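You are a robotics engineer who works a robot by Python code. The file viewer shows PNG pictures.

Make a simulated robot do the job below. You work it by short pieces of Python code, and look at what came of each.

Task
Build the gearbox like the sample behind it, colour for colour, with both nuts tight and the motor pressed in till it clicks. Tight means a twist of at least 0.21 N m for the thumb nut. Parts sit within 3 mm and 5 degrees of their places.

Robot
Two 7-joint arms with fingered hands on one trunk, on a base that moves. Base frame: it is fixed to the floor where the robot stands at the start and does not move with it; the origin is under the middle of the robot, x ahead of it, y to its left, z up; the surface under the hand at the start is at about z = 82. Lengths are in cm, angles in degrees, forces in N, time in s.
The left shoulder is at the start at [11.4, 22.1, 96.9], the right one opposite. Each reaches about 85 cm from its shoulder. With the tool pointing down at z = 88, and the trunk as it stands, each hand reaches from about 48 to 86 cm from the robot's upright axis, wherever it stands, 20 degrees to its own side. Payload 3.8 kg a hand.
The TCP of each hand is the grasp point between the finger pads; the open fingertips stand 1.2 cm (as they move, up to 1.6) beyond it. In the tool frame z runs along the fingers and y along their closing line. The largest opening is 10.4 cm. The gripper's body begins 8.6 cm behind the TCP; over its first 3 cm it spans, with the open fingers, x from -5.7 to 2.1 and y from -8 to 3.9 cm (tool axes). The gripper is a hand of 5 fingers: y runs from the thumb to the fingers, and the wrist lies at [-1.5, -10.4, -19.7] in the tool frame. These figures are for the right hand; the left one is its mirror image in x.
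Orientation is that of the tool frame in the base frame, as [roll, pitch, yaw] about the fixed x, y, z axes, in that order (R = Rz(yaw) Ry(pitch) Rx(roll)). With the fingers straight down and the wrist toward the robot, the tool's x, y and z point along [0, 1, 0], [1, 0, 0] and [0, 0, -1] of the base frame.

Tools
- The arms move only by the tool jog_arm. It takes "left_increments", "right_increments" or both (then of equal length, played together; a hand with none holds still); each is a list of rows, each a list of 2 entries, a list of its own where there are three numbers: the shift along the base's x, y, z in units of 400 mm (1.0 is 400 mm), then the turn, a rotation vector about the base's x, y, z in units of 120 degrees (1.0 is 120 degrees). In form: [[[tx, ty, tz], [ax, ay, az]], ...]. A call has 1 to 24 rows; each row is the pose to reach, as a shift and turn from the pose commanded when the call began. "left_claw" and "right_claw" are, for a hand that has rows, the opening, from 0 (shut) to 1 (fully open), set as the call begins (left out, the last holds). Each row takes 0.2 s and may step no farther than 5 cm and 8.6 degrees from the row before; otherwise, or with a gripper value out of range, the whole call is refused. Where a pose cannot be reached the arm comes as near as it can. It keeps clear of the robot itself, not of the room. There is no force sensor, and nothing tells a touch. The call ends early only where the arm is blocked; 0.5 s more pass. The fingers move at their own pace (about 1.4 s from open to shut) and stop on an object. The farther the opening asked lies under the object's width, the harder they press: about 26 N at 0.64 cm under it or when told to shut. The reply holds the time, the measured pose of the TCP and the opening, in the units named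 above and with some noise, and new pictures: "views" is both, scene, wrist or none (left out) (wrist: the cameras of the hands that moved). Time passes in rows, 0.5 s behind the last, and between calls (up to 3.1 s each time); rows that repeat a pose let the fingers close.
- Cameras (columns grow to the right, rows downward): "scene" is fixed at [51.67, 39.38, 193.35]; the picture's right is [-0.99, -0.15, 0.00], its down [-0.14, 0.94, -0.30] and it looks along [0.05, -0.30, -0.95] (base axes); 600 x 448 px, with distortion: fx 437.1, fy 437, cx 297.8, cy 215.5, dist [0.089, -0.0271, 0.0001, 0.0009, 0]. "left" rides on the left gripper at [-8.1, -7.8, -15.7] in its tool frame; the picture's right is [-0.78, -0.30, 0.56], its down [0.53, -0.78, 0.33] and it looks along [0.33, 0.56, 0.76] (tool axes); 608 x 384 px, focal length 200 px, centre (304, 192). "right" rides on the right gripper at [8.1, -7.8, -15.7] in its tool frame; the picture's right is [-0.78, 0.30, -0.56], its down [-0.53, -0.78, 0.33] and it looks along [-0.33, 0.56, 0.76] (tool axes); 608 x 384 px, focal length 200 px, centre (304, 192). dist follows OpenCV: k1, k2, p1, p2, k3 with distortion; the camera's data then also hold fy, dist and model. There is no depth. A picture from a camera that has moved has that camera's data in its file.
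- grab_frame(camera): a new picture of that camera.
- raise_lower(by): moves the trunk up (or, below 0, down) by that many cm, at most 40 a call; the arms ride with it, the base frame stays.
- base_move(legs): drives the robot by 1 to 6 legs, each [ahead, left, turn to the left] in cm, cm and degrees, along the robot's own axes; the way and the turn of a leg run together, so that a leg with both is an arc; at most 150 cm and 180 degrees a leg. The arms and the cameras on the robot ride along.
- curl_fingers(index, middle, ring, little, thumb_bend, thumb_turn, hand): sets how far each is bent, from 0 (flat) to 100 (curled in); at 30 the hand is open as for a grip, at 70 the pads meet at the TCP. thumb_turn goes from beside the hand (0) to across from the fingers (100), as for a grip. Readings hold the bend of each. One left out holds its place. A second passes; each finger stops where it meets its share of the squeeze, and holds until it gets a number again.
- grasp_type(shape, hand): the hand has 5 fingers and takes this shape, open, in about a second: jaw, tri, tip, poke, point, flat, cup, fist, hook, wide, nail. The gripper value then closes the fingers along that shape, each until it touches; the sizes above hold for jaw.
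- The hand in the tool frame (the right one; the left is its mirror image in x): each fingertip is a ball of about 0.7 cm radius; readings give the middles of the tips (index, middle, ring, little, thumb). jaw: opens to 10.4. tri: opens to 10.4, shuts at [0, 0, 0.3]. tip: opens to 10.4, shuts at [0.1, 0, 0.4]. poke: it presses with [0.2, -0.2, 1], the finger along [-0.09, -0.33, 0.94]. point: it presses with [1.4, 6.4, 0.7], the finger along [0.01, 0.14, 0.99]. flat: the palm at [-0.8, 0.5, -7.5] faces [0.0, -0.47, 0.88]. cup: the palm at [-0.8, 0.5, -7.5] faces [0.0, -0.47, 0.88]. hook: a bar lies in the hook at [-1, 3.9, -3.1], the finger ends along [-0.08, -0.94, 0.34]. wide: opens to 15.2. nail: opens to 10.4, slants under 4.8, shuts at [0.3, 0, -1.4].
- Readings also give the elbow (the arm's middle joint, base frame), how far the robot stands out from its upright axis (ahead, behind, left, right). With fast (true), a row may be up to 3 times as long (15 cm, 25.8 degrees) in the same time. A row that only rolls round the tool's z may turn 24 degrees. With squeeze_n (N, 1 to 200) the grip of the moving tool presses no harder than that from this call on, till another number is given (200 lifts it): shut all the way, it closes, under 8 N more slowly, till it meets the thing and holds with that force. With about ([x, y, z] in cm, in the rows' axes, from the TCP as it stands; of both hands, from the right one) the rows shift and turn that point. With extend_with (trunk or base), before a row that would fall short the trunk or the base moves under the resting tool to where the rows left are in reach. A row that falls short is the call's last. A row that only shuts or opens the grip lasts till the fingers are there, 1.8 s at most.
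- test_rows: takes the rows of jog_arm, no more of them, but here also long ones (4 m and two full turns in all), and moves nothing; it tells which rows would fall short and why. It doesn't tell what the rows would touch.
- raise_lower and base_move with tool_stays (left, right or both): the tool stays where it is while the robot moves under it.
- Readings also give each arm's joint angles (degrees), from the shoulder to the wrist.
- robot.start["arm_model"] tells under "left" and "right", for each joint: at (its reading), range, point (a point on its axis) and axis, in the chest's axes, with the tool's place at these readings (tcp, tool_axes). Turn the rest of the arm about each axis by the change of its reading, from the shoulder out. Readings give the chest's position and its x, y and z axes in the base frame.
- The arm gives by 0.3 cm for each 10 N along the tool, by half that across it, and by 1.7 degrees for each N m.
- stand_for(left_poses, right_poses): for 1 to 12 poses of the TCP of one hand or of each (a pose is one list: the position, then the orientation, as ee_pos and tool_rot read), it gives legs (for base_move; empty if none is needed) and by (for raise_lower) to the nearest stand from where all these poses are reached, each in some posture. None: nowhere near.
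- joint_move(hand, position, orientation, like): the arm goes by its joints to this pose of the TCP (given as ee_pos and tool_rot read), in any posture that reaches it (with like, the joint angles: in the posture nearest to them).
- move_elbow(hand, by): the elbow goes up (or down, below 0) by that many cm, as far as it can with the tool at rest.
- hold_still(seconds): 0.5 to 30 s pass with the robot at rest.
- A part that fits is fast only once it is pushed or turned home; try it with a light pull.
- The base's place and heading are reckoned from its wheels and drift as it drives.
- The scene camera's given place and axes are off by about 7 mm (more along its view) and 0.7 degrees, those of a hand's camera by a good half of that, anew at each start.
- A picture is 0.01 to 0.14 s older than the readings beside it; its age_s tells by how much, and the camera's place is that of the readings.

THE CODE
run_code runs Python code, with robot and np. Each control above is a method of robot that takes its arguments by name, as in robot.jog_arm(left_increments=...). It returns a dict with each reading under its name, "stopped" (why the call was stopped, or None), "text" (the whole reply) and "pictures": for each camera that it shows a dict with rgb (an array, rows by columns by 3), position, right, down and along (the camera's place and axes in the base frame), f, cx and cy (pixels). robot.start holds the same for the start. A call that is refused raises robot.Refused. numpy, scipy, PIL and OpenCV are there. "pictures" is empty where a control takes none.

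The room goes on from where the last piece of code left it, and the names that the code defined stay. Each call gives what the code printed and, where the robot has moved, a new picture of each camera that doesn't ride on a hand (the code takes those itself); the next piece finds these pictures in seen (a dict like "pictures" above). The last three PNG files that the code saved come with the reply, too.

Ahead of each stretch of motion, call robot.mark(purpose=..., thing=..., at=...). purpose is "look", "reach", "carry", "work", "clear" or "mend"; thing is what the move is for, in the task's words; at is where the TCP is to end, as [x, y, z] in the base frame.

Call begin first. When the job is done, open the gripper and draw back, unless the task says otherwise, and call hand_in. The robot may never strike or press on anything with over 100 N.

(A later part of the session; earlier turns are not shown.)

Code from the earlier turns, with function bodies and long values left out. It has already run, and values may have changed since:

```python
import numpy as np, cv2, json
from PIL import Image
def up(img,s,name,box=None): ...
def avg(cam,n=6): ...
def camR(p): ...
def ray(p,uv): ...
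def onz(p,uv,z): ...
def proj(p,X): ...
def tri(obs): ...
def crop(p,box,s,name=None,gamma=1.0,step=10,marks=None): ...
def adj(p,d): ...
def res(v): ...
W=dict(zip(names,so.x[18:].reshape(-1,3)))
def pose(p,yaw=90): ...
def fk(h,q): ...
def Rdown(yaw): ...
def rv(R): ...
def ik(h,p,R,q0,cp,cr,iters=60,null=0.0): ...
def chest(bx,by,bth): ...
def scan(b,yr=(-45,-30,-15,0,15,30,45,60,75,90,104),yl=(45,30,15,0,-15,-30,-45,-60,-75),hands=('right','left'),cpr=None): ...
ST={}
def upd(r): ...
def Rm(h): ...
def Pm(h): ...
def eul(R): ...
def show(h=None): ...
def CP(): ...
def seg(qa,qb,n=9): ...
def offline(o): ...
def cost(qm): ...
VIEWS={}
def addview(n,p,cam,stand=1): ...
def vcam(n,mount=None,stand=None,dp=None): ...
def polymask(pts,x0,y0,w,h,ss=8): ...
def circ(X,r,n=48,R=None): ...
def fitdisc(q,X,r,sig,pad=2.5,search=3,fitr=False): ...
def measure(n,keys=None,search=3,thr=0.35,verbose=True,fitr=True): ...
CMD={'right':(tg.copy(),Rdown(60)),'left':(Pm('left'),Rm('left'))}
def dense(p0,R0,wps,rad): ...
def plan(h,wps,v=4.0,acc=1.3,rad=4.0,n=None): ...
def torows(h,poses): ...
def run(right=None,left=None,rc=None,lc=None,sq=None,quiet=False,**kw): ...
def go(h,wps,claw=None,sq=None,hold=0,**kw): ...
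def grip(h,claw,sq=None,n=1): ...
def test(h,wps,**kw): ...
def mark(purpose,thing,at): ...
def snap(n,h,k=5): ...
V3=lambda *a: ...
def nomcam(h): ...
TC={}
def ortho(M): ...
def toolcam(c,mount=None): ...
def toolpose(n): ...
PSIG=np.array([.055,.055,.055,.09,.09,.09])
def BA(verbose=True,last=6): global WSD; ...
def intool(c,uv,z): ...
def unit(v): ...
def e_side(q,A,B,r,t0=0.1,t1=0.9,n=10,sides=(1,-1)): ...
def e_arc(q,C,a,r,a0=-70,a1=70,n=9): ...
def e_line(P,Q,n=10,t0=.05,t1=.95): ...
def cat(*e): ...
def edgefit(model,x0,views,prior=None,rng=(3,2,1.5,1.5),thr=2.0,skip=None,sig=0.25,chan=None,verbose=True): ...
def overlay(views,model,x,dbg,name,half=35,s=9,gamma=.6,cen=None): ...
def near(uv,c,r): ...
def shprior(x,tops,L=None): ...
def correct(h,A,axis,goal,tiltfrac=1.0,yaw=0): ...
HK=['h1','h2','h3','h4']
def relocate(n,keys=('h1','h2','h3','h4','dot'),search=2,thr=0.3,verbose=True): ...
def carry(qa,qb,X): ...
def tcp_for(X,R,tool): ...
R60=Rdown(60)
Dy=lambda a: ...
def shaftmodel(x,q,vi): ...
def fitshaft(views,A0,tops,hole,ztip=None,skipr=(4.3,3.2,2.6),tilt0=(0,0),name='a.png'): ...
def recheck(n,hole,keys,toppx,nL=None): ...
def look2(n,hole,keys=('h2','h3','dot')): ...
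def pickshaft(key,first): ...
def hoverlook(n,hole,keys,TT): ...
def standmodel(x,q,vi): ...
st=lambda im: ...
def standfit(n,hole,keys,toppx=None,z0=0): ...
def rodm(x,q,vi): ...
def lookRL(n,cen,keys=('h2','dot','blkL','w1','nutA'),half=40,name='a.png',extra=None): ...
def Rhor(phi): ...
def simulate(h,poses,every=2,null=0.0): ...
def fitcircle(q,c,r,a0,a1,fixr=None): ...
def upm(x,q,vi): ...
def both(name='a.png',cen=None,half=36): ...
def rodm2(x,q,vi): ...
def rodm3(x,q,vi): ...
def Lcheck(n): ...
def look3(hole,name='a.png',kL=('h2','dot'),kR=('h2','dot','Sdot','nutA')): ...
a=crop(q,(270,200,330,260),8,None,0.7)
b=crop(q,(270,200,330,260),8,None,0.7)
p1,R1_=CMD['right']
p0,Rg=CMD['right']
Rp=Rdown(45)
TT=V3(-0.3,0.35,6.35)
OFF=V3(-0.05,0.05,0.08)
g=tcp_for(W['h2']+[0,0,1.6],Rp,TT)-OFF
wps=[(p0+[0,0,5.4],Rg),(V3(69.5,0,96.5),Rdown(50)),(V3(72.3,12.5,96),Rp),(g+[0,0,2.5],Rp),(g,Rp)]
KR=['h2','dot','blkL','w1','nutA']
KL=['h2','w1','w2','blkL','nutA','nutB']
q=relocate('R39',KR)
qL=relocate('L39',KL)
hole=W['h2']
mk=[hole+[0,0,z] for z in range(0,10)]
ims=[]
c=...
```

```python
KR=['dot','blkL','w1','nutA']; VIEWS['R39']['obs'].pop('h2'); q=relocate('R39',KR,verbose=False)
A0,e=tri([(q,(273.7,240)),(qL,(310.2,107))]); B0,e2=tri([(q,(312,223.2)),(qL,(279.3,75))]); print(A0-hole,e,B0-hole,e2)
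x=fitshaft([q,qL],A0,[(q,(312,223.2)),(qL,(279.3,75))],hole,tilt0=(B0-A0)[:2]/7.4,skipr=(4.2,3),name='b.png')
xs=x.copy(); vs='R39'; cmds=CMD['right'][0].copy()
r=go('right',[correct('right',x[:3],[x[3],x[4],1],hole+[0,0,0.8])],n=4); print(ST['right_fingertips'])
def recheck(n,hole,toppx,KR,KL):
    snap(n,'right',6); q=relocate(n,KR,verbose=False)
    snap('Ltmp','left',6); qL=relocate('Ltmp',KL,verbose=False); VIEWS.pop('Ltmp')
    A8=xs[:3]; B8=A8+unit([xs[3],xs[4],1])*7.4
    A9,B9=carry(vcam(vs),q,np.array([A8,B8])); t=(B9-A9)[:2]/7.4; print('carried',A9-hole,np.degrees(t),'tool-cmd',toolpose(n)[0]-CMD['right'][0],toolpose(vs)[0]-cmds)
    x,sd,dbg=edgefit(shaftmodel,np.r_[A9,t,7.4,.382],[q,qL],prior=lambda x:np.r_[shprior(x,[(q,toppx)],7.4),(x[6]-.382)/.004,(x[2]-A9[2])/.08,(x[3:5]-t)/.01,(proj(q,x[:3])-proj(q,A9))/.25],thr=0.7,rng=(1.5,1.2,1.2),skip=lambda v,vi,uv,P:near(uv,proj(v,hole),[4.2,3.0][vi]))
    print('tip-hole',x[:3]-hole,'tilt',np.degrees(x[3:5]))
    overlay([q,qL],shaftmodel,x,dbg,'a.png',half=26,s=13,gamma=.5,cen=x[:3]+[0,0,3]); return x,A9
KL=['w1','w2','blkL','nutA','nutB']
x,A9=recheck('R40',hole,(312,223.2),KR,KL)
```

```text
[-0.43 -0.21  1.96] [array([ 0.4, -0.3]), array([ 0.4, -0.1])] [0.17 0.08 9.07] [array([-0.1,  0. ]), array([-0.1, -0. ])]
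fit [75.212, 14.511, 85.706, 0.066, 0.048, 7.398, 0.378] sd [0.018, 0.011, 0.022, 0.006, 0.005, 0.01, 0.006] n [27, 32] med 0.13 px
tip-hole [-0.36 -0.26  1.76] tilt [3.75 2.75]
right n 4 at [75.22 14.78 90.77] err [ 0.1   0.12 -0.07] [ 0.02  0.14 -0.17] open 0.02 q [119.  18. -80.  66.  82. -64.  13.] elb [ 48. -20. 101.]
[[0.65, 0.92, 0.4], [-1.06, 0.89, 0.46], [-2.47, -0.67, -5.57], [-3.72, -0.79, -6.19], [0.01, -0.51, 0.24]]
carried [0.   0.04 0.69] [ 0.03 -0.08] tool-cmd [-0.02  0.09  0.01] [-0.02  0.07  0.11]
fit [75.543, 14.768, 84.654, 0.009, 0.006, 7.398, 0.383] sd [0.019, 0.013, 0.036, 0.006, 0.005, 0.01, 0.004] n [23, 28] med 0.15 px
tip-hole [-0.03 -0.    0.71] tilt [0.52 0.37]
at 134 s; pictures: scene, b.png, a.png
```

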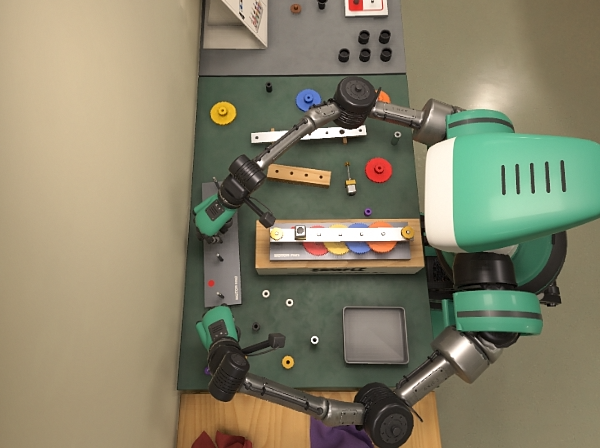

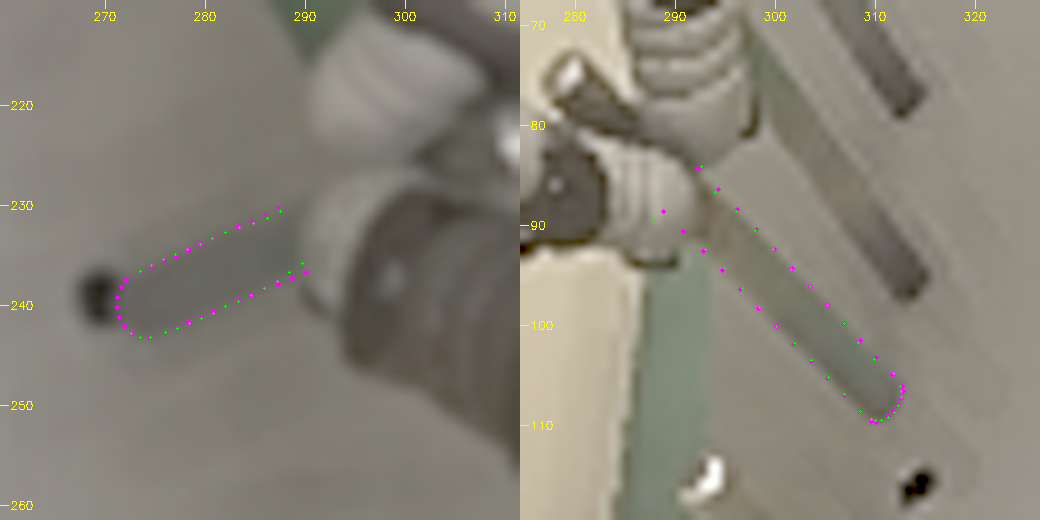

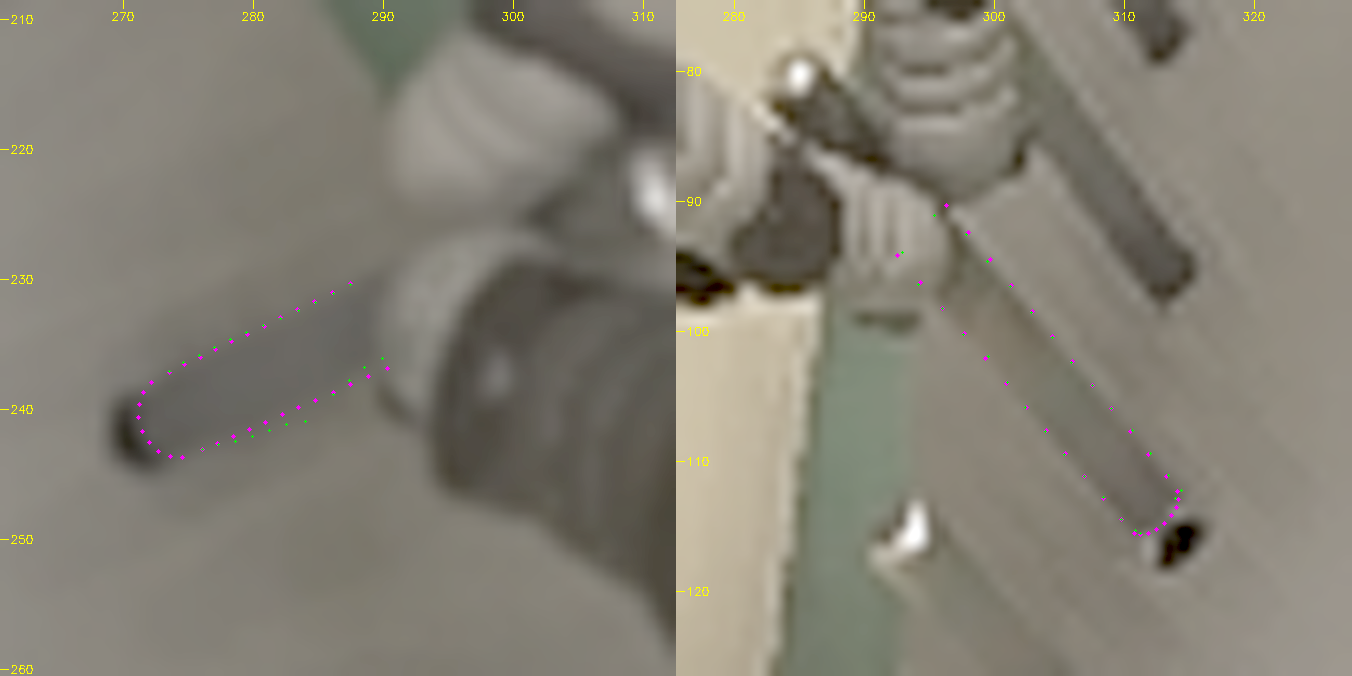

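```python
p1,R1_=CMD['right']; p1=p1+[0.02,-0.02,0]
r=run(right=[(p1-[0,0,d],R1_) for d in (0.3,0.6,0.85,1.1)]); print(ST['right_fingertips'])
qL,qR=look3(hole,kL=KL,kR=KR)
```

```text
right n 4 at [75.2  14.79 89.66] err [ 0.06  0.15 -0.08] [-0.05  0.21 -0.17] open 0.02 q [118.  18. -80.  67.  81. -63.  14.] elb [ 48. -20. 101.]
[[0.65, 0.92, 0.4], [-1.06, 0.89, 0.46], [-2.47, -0.67, -5.57], [-3.72, -0.79, -6.19], [0.01, -0.51, 0.24]]
at 135 s; pictures: scene, a.png
```

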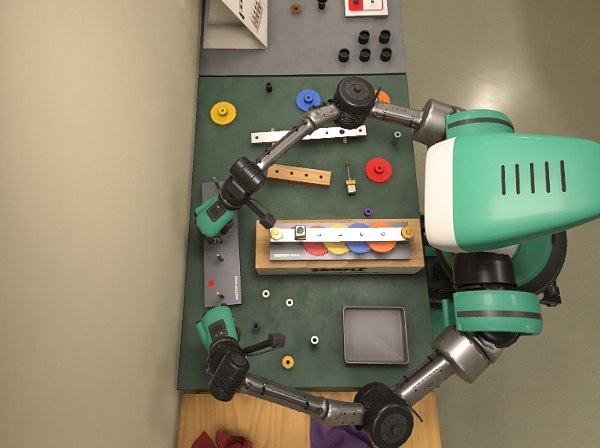

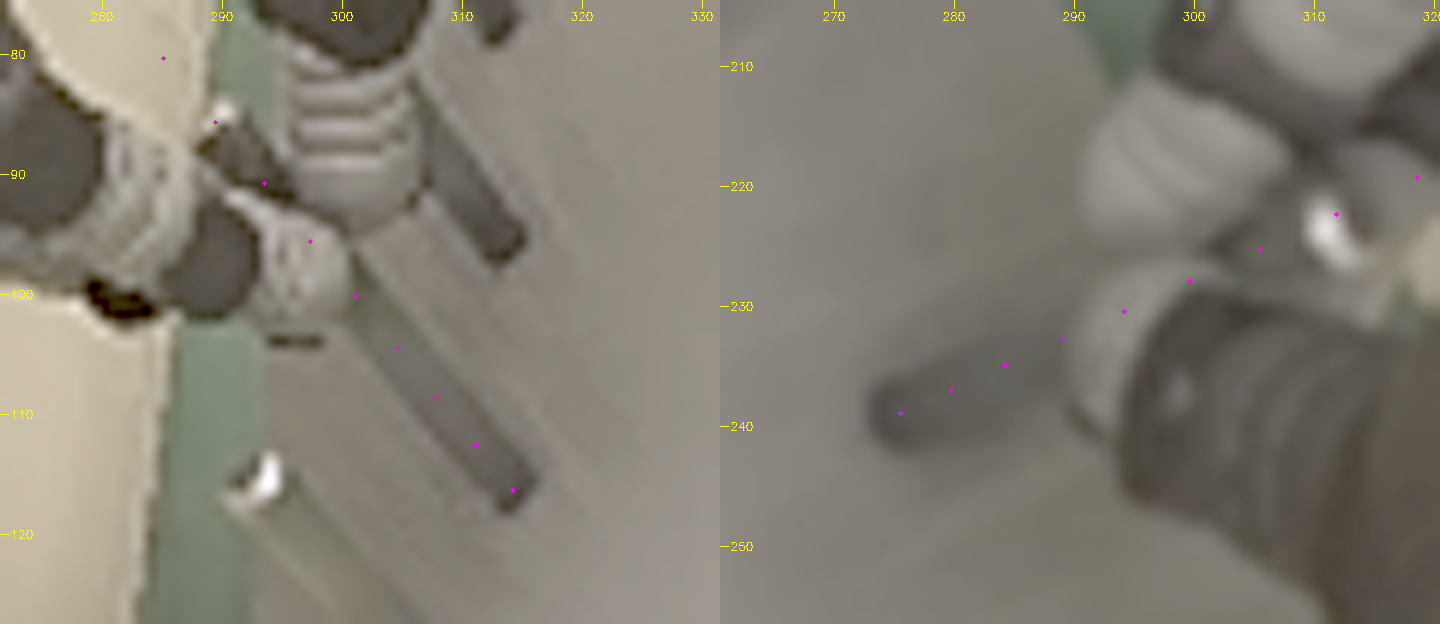

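```python
p1,R1_=CMD['right']
r=run(right=[(p1-[0,0,d],R1_) for d in (0.4,0.8,1.08)])
p1,R1_=CMD['right']
mark('clear','last shaft',p1+[0,0,5])
r=upd(robot.curl_fingers(hand='right',thumb_bend=60)); print(ST['right_fingertips'],ST['right_bend'])
b=p1+R1_@[0,0.55,0]
mark('reach','black spacer',W['blkR']+[0,0,-0.4]); print(W['blkR'])
pl=[(b,R1_),(b+[0,0,.6],R1_)]; save=CMD['right']; CMD['right']=pl[-1]
RB=Rdown(25)
pl+=plan('right',[(b+[0,0,6.5],R1_),(V3(71,-5,96),Rdown(38)),(W['blkR']+[0,0,8],RB),(W['blkR']+[0,0,4],RB)],v=4.5,acc=1.2); CMD['right']=save
r=run(right=pl)
r=upd(robot.grasp_type(shape='tri',hand='right')); print(ST['right_fingertips'])
qR=snap('R41','right',6); measure('R41',['b0','b2','b3','yel','blu'])
qL=snap('L41','left',8); qL=relocate('L41',KL)
crop(qR,(0,0,608,384),2.5,'b.png',0.8,step=20,marks=proj(qR,W['blkR']))
crop(qL,(270,10,370,220),6,'a.png',0.6,marks=proj(qL,[W[k]+[0,0,6.05] for k in HK]+[W['stLt'],W['stRt']]))
```

```text
right n 3 at [75.11 14.73 88.71] err [-0.03  0.09  0.05] [ 0.02  0.14 -0.17] open 0.02 q [117.  19. -80.  68.  80. -62.  14.] elb [ 48. -20. 100.]
[[0.65, 0.92, 0.4], [-1.11, 0.78, 0.33], [-2.47, -0.67, -5.57], [-3.72, -0.79, -6.19], [-0.07, -2.34, 0.24]] [69.0, 69.0, 95.0, 96.0, 59.0, 100.0]
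[ 71.5  -32.78  84.54]
right n 19 at [ 71.47 -32.65  88.54] err [-0.03  0.13 -0.  ] [ 0.27 -0.1   0.1 ] open 1.54 q [110.  77. -70.  85.  94. -72. -10.] elb [ 32. -44.  98.]
[[0.89, 5.62, 0.48], [-0.9, 5.86, 0.42], [-2.47, -0.67, -5.57], [-3.72, -0.79, -6.19], [-0.01, -5.78, 0.19]]
R41 b0[0.1 1. ] e0.03 r0.42; b2[0.2 1.8] e0.05 r0.42; b3[-0.9  2.2] e0.07 r0.43; yel[0.3 1. ] e0.02 r0.35; blu[-0.5  2.7] e0.03 r0.39
L41 w1[-0.9  0.5] e0.11 r0.42; w2[-1.4  0.6] e0.03 r0.42; blkL[-0.9  0.3] e0.05 r0.42; nutA[-0.6  0.1] e0.08 r0.40; nutB[-1.6 -0.3] e0.12 r0.40
   dp [ 0.03 -0.03 -0.07  0.06  0.08  0.02] res [[0.0, 0.0], [0.0, -0.1], [0.1, 0.0], [-0.1, 0.1], [-0.0, -0.0]]
at 149 s; pictures: scene, b.png, a.png
```

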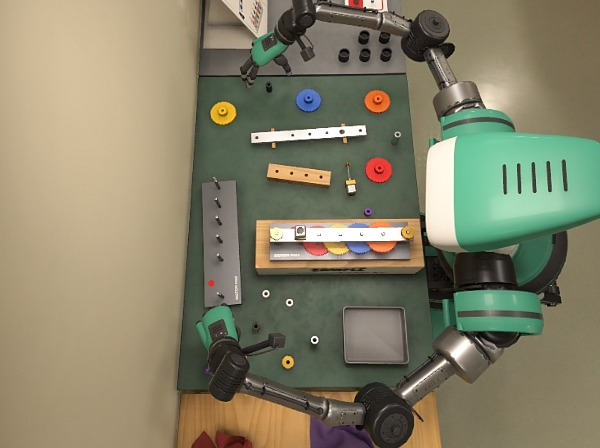

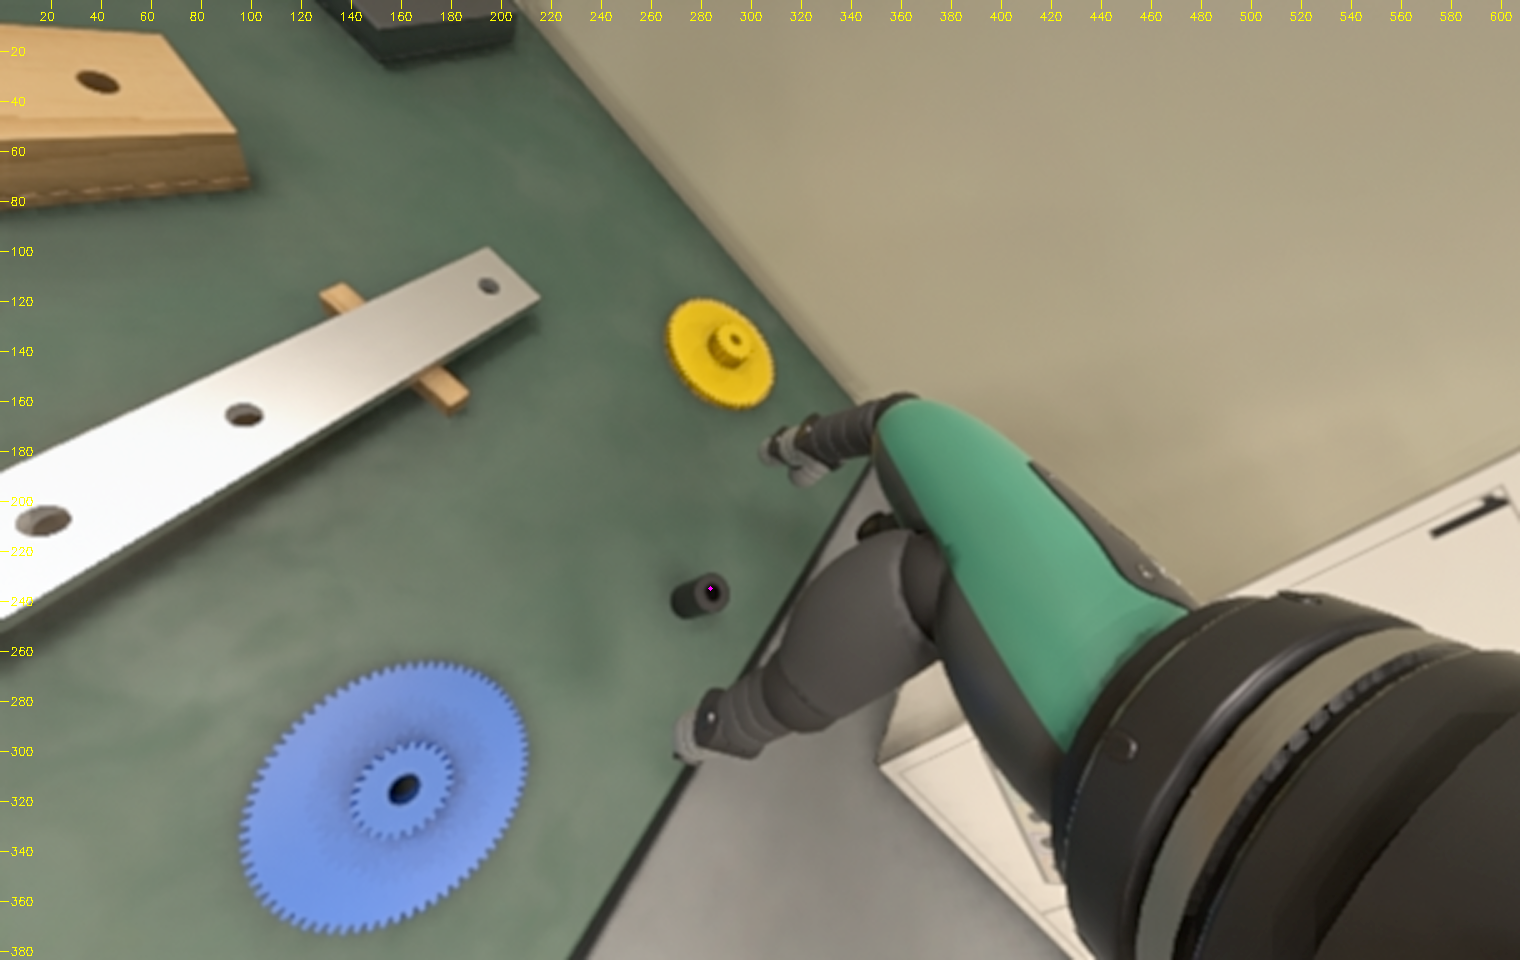

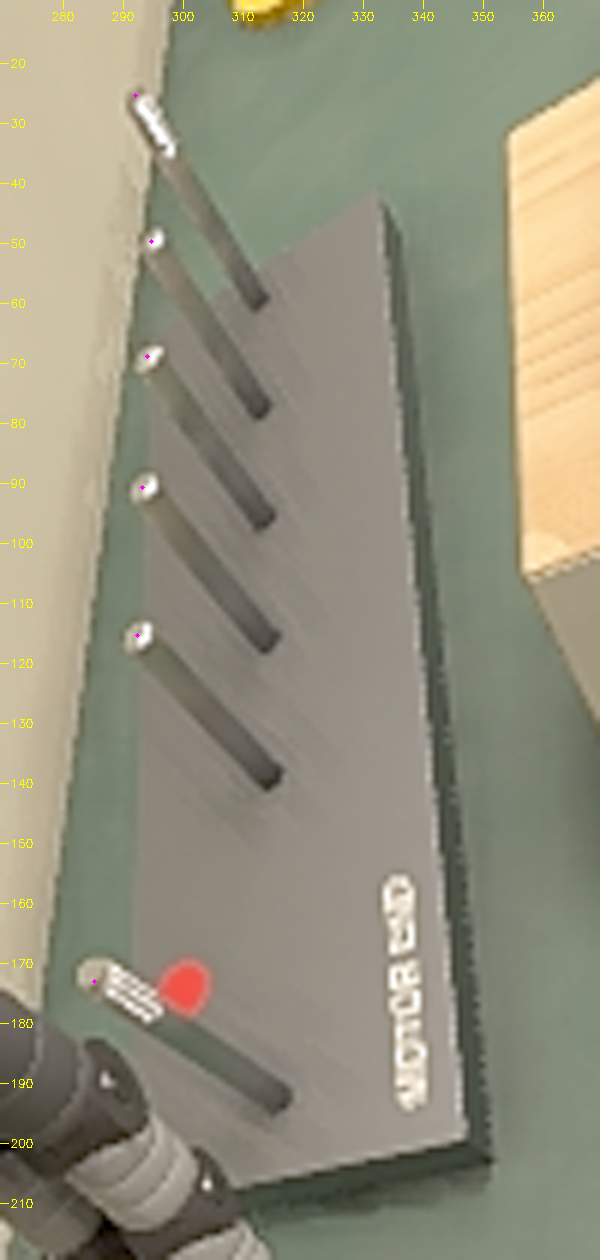

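```python
BA(last=1)
u=unit(W['b5']-W['b0']); b1=W['b0']+5.2*u; print(b1,[round(float((W[k]-W['b0'])@u),2) for k in ('b2','b3','b4','bm','b5')],[W[k] for k in ('b0','b5')])
ims=[]
for n,hf in (('R41',35),('R3',35),('L0',25),('R0',14),('R11',35),('L34',25)):
    v=vcam(n); c=proj(v,b1).astype(int); c=np.clip(c,hf,[608-hf,384-hf])
    im=crop(v,(c[0]-hf,c[1]-hf,c[0]+hf,c[1]+hf),8,None,1.6,marks=proj(v,circ(b1,.6,8))); ims.append(cv2.resize(im,(500,500)))
Image.fromarray(np.vstack([np.hstack(ims[:3]),np.hstack(ims[3:])])).save('a.png')
print(onz(vcam('L0'),(544,52),b1[2])-b1)
```

```text
cost 82.3 n 525
S [ 0.19  0.38 -0.13  0.32 -0.13 -0.17] +- [0.24 0.26 0.13 0.12 0.12 0.06]
L [-0.01 -0.28  0.21 -0.04  0.58 -0.2 ] +- [0.06 0.05 0.08 0.08 0.09 0.07]
R [ 0.03 -0.01 -0.38  0.03  0.4   0.12] +- [0.05 0.04 0.07 0.06 0.07 0.06]
L41 dp [-0.   -0.01 -0.02  0.02  0.02  0.02] rms 0.04 []
[ 66.99 -17.29  83.85] [10.02, 14.82, 19.62, 23.83, 29.04] [array([ 72.05, -16.09,  83.86]), array([ 43.79, -22.76,  83.79])]
[-1.03 -0.24  0.  ]
at 149 s; pictures: a.png
```

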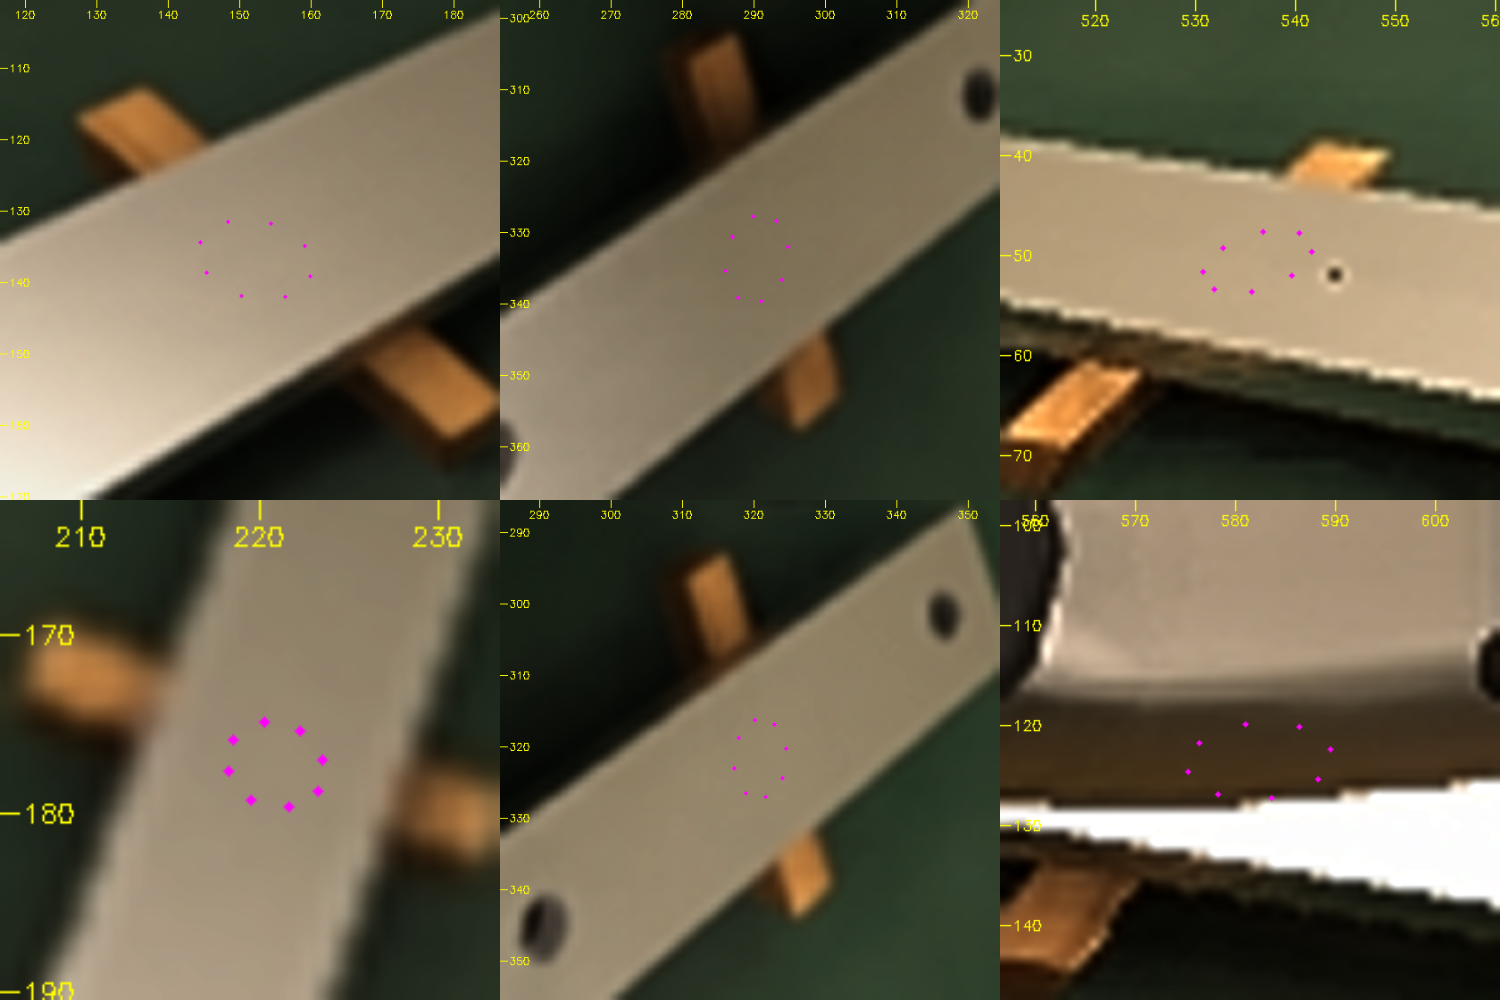

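```python
print([ (k,W[k]) for k in ('h1','h2','h3','h4','yel','blu','ora','red','w1','w2','blkL','purL','purR','nutA','nutB','tubeL','tubeR','blkR')])
ZT=W['h1'][2]-2.0
def tubemodel(x,q,vi,ri=0.43):
    A=x[:3]; a=unit([x[3],x[4],1]); B=A+a*x[5]; r=x[6]
    return cat(e_side(q,A,B,r,0.15,0.85,5),e_arc(q,A,a,r,-70,70,9),e_arc(q,B,a,r,95,265,10),e_arc(q,B,a,r,-70,70,7),e_arc(q,B,a,ri,0,330,12))
def fitstanding(views,c,h,r,zb=None,hs=.15,name='a.png',skip=None,half=22,rng=(2.5,1.5,1.2)):
    zb=ZT if zb is None else zb
    x,sd,dbg=edgefit(tubemodel,np.r_[c[0],c[1],zb,0,0,h,r],views,prior=lambda x:np.r_[(x[2]-zb)/.02,x[3:5]/.002,(x[5]-h)/hs,(x[6]-r)/.08],thr=1,rng=rng,skip=skip)
    overlay(views,tubemodel,x,dbg,name,half=half,s=440//(2*half)); return x
qR=vcam('R41'); c=onz(qR,(284.3,236.5),ZT+2.55)
x=fitstanding([qR],c,2.55,.9)
qL=vcam('L41')
for k,h in (('blkL',2.6),('purL',1.75),('w1',.85),('w2',.85)):
    xx=fitstanding([qL],W[k],h,.9,name='b.png')
```

```text
[('h1', array([74.49, 19.41, 83.91])), ('h2', array([75.64, 14.75, 83.91])), ('h3', array([76.8 , 10.11, 83.91])), ('h4', array([77.95,  5.46, 83.91])), ('yel', array([ 83.15, -22.9 ,  83.93])), ('blu', array([ 59.65, -30.87,  83.87])), ('ora', array([ 40.01, -33.5 ,  83.86])), ('red', array([ 37.37, -12.19,  83.82])), ('w1', array([61.94, 25.9 , 82.77])), ('w2', array([55.73, 27.14, 82.76])), ('blkL', array([62.77, 34.14, 84.64])), ('purL', array([71.87, 45.51, 83.83])), ('purR', array([39.02,  0.62, 83.65])), ('nutA', array([65.1 , 41.34, 83.39])), ('nutB', array([53.85, 40.94, 83.31])), ('tubeL', array([48.42, 35.15, 86.56])), ('tubeR', array([ 33.9 , -21.5 ,  86.51])), ('blkR', array([ 71.55, -32.85,  84.53]))]
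fit [71.62, -32.923, 81.906, 0.0, -0.0, 2.578, 0.89] sd [0.021, 0.012, 0.02, 0.002, 0.002, 0.043, 0.009] n [48] med 0.15 px
fit [62.804, 34.128, 81.908, -0.0, -0.001, 2.678, 0.899] sd [0.018, 0.01, 0.02, 0.002, 0.002, 0.079, 0.01] n [48] med 0.14 px
fit [71.959, 45.53, 81.906, -0.0, 0.0, 1.762, 0.894] sd [0.021, 0.015, 0.02, 0.002, 0.002, 0.031, 0.008] n [47] med 0.11 px
fit [61.966, 25.876, 81.906, 0.0, 0.0, 0.83, 0.905] sd [0.011, 0.019, 0.02, 0.002, 0.002, 0.044, 0.007] n [48] med 0.09 px
fit [55.687, 26.815, 81.907, -0.0, -0.0, 0.021, 0.934] sd [0.005, 0.016, 0.02, 0.002, 0.002, 0.042, 0.005] n [48] med 0.04 px
at 149 s; pictures: a.png, b.png
```

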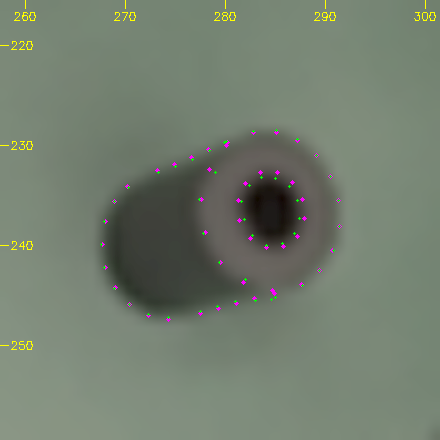

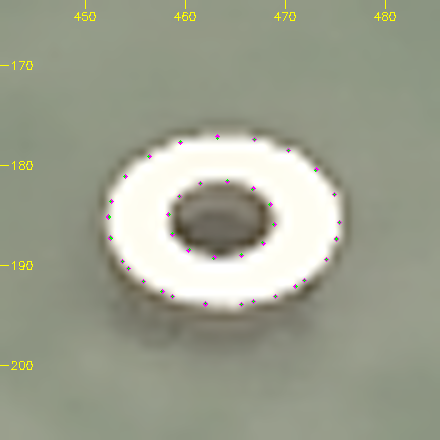

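```python
c=V3(x[0],x[1],ZT); off=toolpose('R41')[0]-CMD['right'][0]; print(off)
g=tcp_for(c+[0,0,2.6-0.85],RB,[0,0.1,0.35])-off
r=go('right',[(g+[0,0,2.5],RB),(g,RB)],claw=0.3,sq=30,n=6,rad=1.5)
q=snap('R42','right',4); a=crop(q,(265,195,335,265),7,None,0.6); print(ST['right_fingertips'])
r=grip('right',0.0,sq=8)
q=snap('R43','right',4); b=crop(q,(265,195,335,265),7,None,0.6)
p1,R1_=CMD['right']
mark('carry','black spacer',W['h4']+[0,0,2])
r=run(right=[(p1+[0,0,z],RB) for z in (.5,1.3,2)]); print(ST['right_fingertips'])
q=snap('R44','right',6); c_=crop(q,(265,195,335,265),7,None,0.6)
Image.fromarray(np.hstack([a,b,c_])).save('a.png')
```

```text
[-0.14  0.2  -0.08]
right n 6 at [ 71.57 -33.18  83.98] err [-0.1  -0.01 -0.11] [ 0.13 -0.05  0.1 ] open 3.0 q [104.  79. -71.  87.  95. -65. -11.] elb [ 31. -45.  97.]
[[0.88, 2.11, 0.37], [-0.93, 2.05, 0.38], [-2.47, -0.67, -5.57], [-3.65, -0.78, -6.16], [-0.05, -2.18, 0.3]]
right n 1 at [ 71.57 -33.16  84.02] err [-0.1   0.01 -0.07] [ 0.13 -0.05  0.1 ] open 0.66 q [104.  79. -71.  87.  95. -65. -11.] elb [ 31. -45.  98.]
tips [[0.88, 1.3, 0.49], [-0.84, 1.06, 0.44], [-2.54, -0.69, -5.64], [-3.58, -0.82, -6.29], [-0.16, -1.25, 0.38]] [64.0, 67.0, 96.0, 97.0, 67.0, 100.0]
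right n 3 at [ 71.63 -33.13  86.06] err [-0.04  0.04 -0.03] [ 0.13 -0.05  0.1 ] open 0.6 q [106.  78. -70.  86.  94. -68. -11.] elb [ 31. -44.  98.]
[[0.88, 1.3, 0.49], [-0.88, 0.91, 0.25], [-2.42, -0.64, -6.42], [-3.73, -0.66, -6.94], [-0.11, -1.18, 0.35]]
at 155 s; pictures: scene, a.png
```

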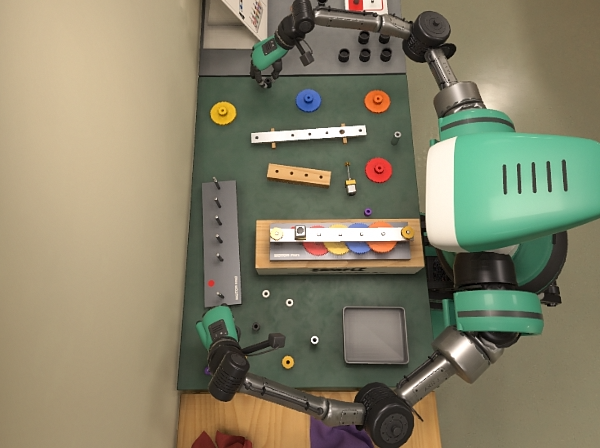

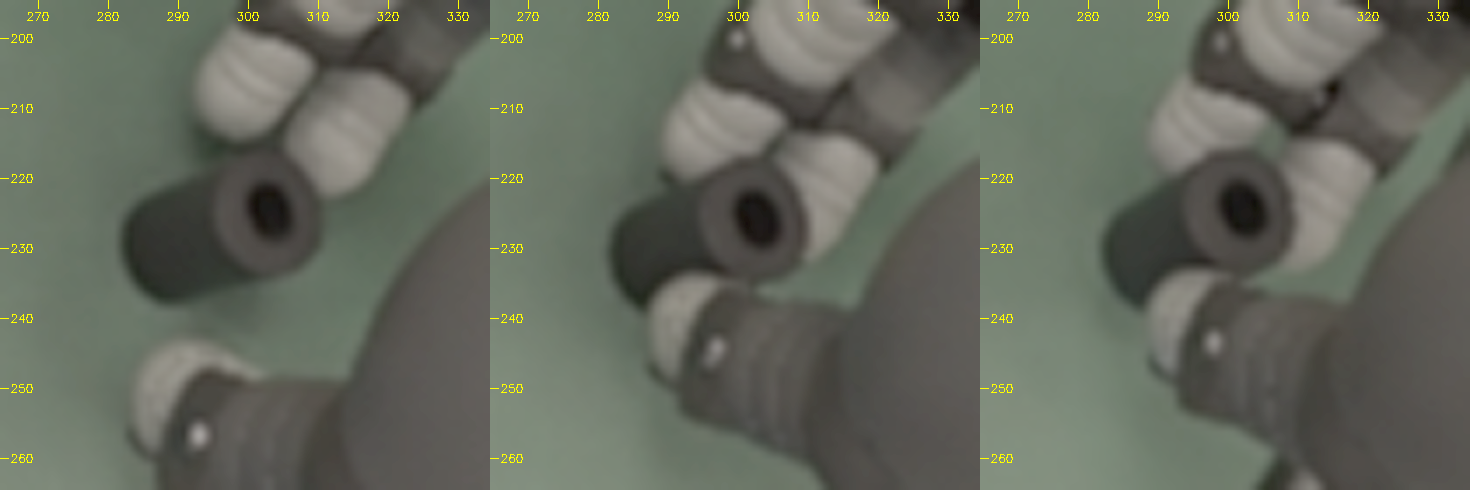

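```python
H1=W['h1'].copy(); E1v=unit((W['h1']-W['h4'])*[1,1,0]); E2v=V3(E1v[1],-E1v[0],0); ZP=H1[2]
PL=lambda s,t,z=0: H1+s*E1v+t*E2v+V3(0,0,z)
print([(k,np.round([(W[k]-H1)@E1v,(W[k]-H1)@E2v,(W[k]-H1)[2]],2)) for k in ('h4','stLt','stRt','dot','plC')])
def platem(x,q,vi):
    s0,s1,t0,t1,sl,sr,tl_,tr_=x
    return cat(e_line(PL(s0,t0),PL(s1,t0),24),e_line(PL(s0,t1),PL(s1,t1),24),e_line(PL(s0,t0),PL(s0,t1),8),e_line(PL(s1,t0),PL(s1,t1),8),
               e_side(q,PL(sl,tl_),PL(sl,tl_,7),.4,.05,.65,8),e_side(q,PL(sr,tr_),PL(sr,tr_,7),.4,.05,.65,8))
vs_=[vcam(n) for n in ('L41','L1','R29','R8','R1','S','R20') ]
xp,sd,dbg=edgefit(platem,[-21.3,11.2,-4.5,4.5,9.43,-19.6,0,0],vs_[:6],rng=(3,2,1.2,1),thr=1.5)
overlay([vs_[0],vs_[2]],platem,xp,{0:dbg[0],1:dbg[2]},'b.png',half=130,s=3)
p0,Rg=CMD['right']; Rp=Rdown(45)
g=tcp_for(W['h4']+[0,0,6.05+1.2],Rp,[0.1,0.1,2.1])-V3(-0.05,0.07,0.05)
wps=[(p0+[0,0,6],Rg),(V3(73,-10,96.5),Rdown(38)),(g+[-1,-0.5,2.2],Rp),(g,Rp)]
r=go('right',wps,v=4,acc=1.0,rad=4); print(ST['right_fingertips'])
```

```text
[('h4', array([-14.37,   0.  ,  -0.  ])), ('stLt', array([9.49, 0.03, 6.96])), ('stRt', array([-19.57,  -0.04,   7.12])), ('dot', array([5.73, 2.78, 0.04])), ('plC', array([-21.41,  -4.52,   0.11]))]
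fit [-21.554, 11.393, -4.539, 4.515, 9.413, -19.587, -0.02, 0.038] sd [0.01, 0.007, 0.004, 0.006, 0.007, 0.016, 0.009, 0.011] n [93, 93, 89, 81, 93, 96] med 0.17 px
right n 16 at [78.07  5.25 93.02] err [ 0.07  0.01 -0.19] [-0.14  0.14  0.1 ] open 0.58 q [118.  22. -71.  59.  84. -74.  -1.] elb [ 48. -22. 102.]
[[0.88, 1.3, 0.49], [-0.81, 0.83, 0.33], [-2.46, -0.45, -6.47], [-3.79, -0.6, -6.94], [-0.11, -1.18, 0.35]]
at 159 s; pictures: scene, b.png
```

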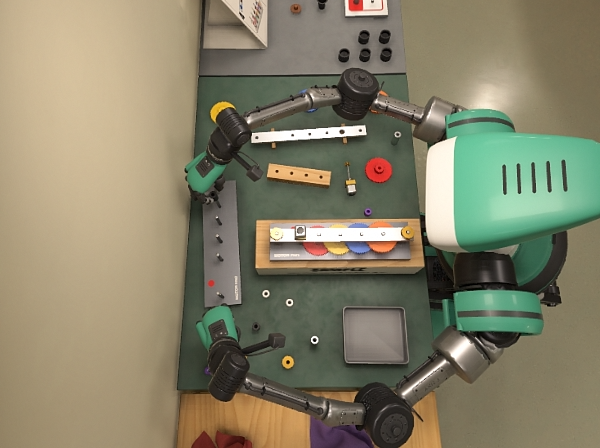

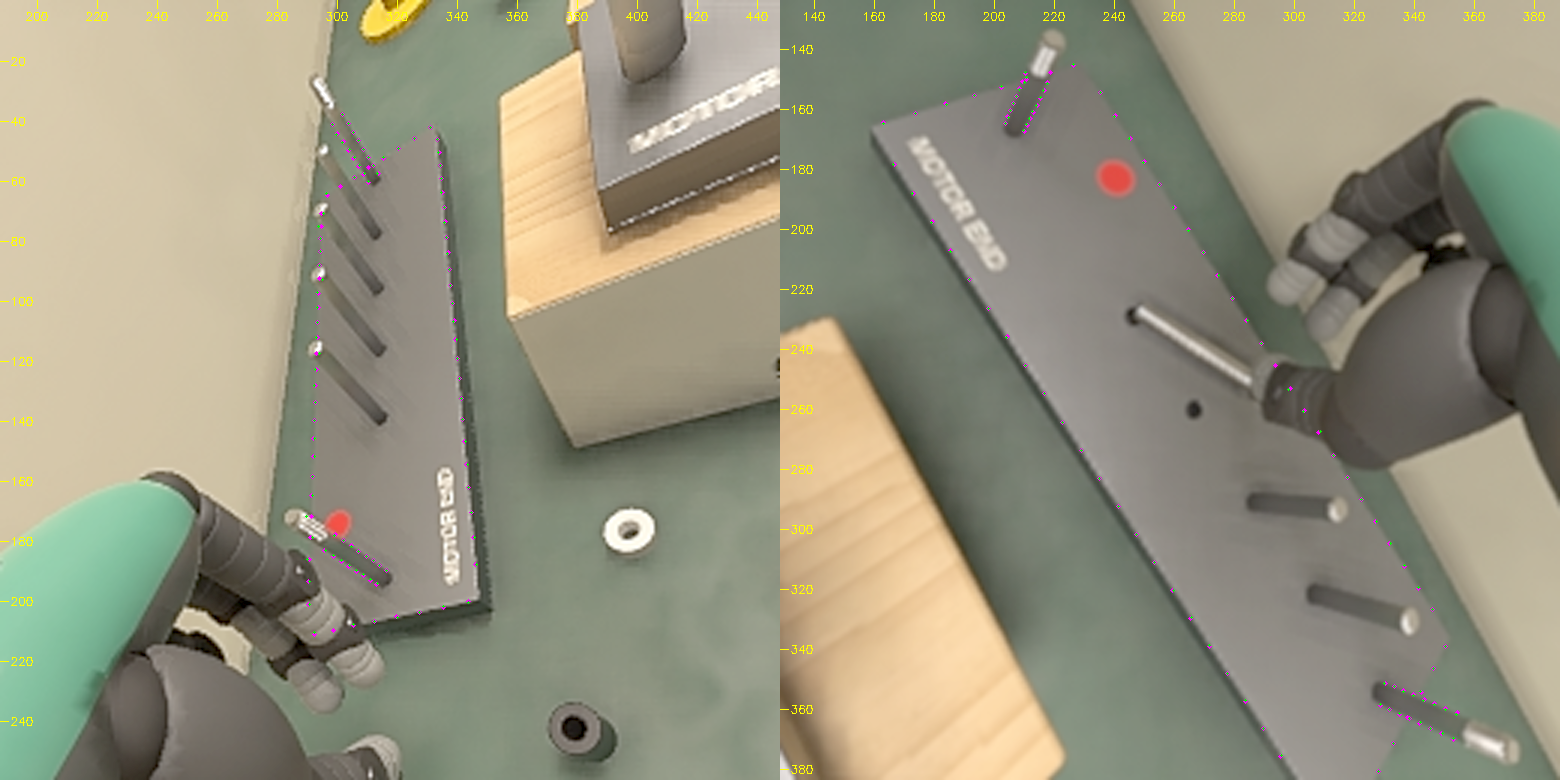

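```python
from matplotlib.path import Path as MPath
```

```text
Traceback (most recent call last):
  File "code93", line 2, in <module>
    from matplotlib.path import Path as MPath
ModuleNotFoundError: No module named 'matplotlib'
at 159 s; pictures: none, as the robot has not moved
```

```python
SP={'h1':0,'h2':-4.79,'h3':-9.58,'h4':-14.37,'sL':9.41,'sR':-19.59}
STACK={k:0.0 for k in SP}   # height of what sits on each pin
TOPZ={'h1':6.05,'h2':6.05,'h3':6.05,'h4':6.05,'sL':7.05,'sR':7.05}
PIN=lambda k,z=0: PL(SP[k],0,z)
HM=np.zeros((384,608),np.uint8); cv2.fillPoly(HM,[np.array([(280,200),(340,150),(385,150),(608,245),(608,384),(395,384),(378,290),(278,290)])],1)
def inhand(cam,uv):
    u=np.clip(np.round(uv[:,0] if cam=='R' else 608-uv[:,0]).astype(int),0,607); v=np.clip(np.round(uv[:,1]).astype(int),0,383); return HM[v,u]>0
def occl(q,P,A,B,rad):
    """points P hidden from q by the capsule A-B"""
    o=q['position']; d=P-o; L=np.linalg.norm(d,axis=1); d=d/L[:,None]; hid=np.zeros(len(P),bool)
    for C in np.linspace(A,B,8):
        t=d@(C-o); hid|=(np.linalg.norm(C-o-d*t[:,None],axis=1)<rad)&(t<L)&(t>0)
    return hid
def hidden(q,cam,uv,P,held=None):
    h=np.zeros(len(P),bool) if cam=='S' else inhand(cam,uv)
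    for hh in ('left','right'):
        if hh[0].upper()==cam: continue
        p,R=CMD[hh]; h|=occl(q,P,p+R@[0,0,-1],p+R@[0,0,-4],3.2)|occl(q,P,p+R@[0,0,-7],p+R@[0,-10,-20],6)|occl(q,P,p+R@TC[hh[0].upper()][0],p+R@[0,-8,-17],2.5)
    if held is not None: h|=occl(q,P,held[0],held[1],held[2])
    return h
def platepts(q):
    e=[e_line(PL(-21.56,-4.52),PL(11.4,-4.52),30),e_line(PL(-21.56,4.52),PL(11.4,4.52),24),e_line(PL(-21.56,-4.52),PL(-21.56,4.52),9),e_line(PL(11.4,-4.52),PL(11.4,4.52),9),e_arc(q,W['dot'],[0,0,1],.8,0,340,18)]
    for k in SP:
        z0=STACK[k]+0.5; z1=(5.5 if k[0]=='h' else 4.8)
        if z1-z0>0.5: e.append(e_side(q,PIN(k,z0),PIN(k,z1),.39,0,1,max(3,int((z1-z0)*1.6))))
    return cat(*e)
def regplate(n,held=None,extra=None,verbose=True,show=None):
    V=VIEWS[n]; V['dp']=np.zeros(6); q0=vcam(n); cam=V['cam']; P0,T0=platepts(q0)
    if extra is not None: P0,T0=cat((P0,T0),extra(q0))
    def m(x,q,vi):
        q1=vcam(n,dp=x); M=camR(q0)@camR(q1).T; return (P0-q1['position'])@M.T+q0['position'],T0@M.T
    hid=hidden(q0,cam,proj(q0,P0),P0,held)|(((P0-q0['position'])@q0['along'])<3)
    x,sd,dbg=edgefit(m,np.zeros(6),[q0],prior=lambda x:x/PSIG/1.3,rng=(2.5,1.5,1.0,1.0),thr=1.2,skip=lambda q,vi,uv,P:hid,sig=.3,verbose=False)
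    V['dp']=x; q=vcam(n)
    if verbose: print(n,'dp',x,'n',len(dbg[0]))
    if show: crop(q,(0,0,608,384),2.5,show,0.7,step=20,marks=dbg[0])
    return q
def look(n,held=None,k=6,hands=('right','left')):
    out=[]
    for h in hands:
        nn=h[0].upper()+n; snap(nn,h,k); out.append(regplate(nn,held))
    return out
def pair(views,cen,half=(30,26),s=12,name='a.png',marks=None,gamma=.55):
    ims=[]
    for v in views:
        c=proj(v,cen).astype(int); c=np.clip(c,half,[v['rgb'].shape[1]-half[0],v['rgb'].shape[0]-half[1]])
        ims.append(crop(v,(c[0]-half[0],c[1]-half[1],c[0]+half[0],c[1]+half[1]),s,None,gamma,marks=None if marks is None else proj(v,marks),step=10 if s>5 else 20))
    Image.fromarray(np.hstack(ims)).save(name)
qR,qL=look('45',held=(PIN('h4',7),PIN('h4',10),1.3))
print(toolpose('R45')[0]-CMD['right'][0])
pair([qR,qL],PIN('h4',6),marks=[PIN('h4',z) for z in (0,2,4,6.05)]+[PIN('h3',6.05),PIN('sR',7.05)],half=(34,30),s=11)
```

```text
R45 dp [-0.06 -0.06  0.05 -0.07  0.02  0.1 ] n 147
L45 dp [-0.03 -0.01 -0.03  0.04 -0.01  0.15] n 147
[ 0.03  0.12 -0.1 ]
at 159 s; pictures: a.png
```

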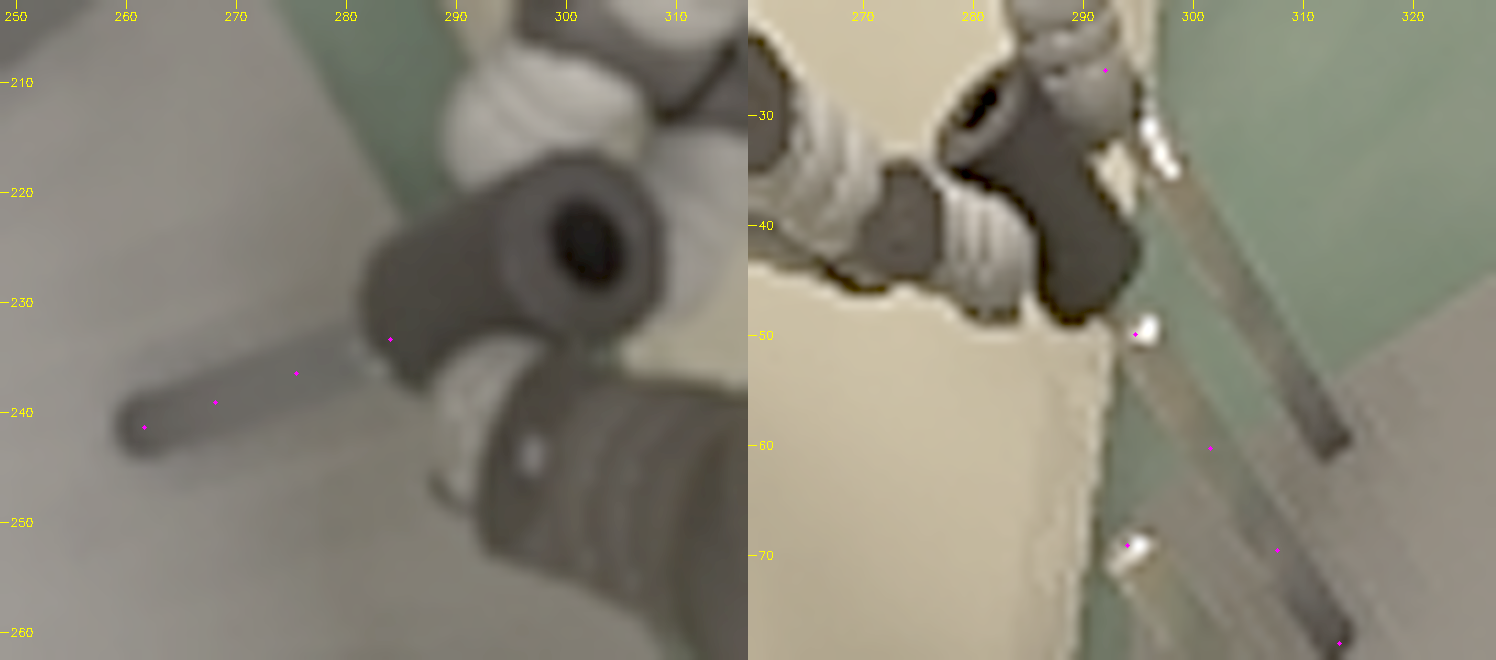

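```python
from PIL import Image
im=np.concatenate([np.clip(qR['flt'],0,255).astype(np.uint8),np.clip(qL['flt'],0,255).astype(np.uint8)],0)
Image.fromarray(im).resize((1216,1536),Image.LANCZOS).save('v.png')
print(qR.keys())
```

```text
dict_keys(['position', 'right', 'down', 'along', 'f', 'cx', 'cy', 'age_s', 'rgb', 'flt'])
at 159 s; pictures: v.png
```

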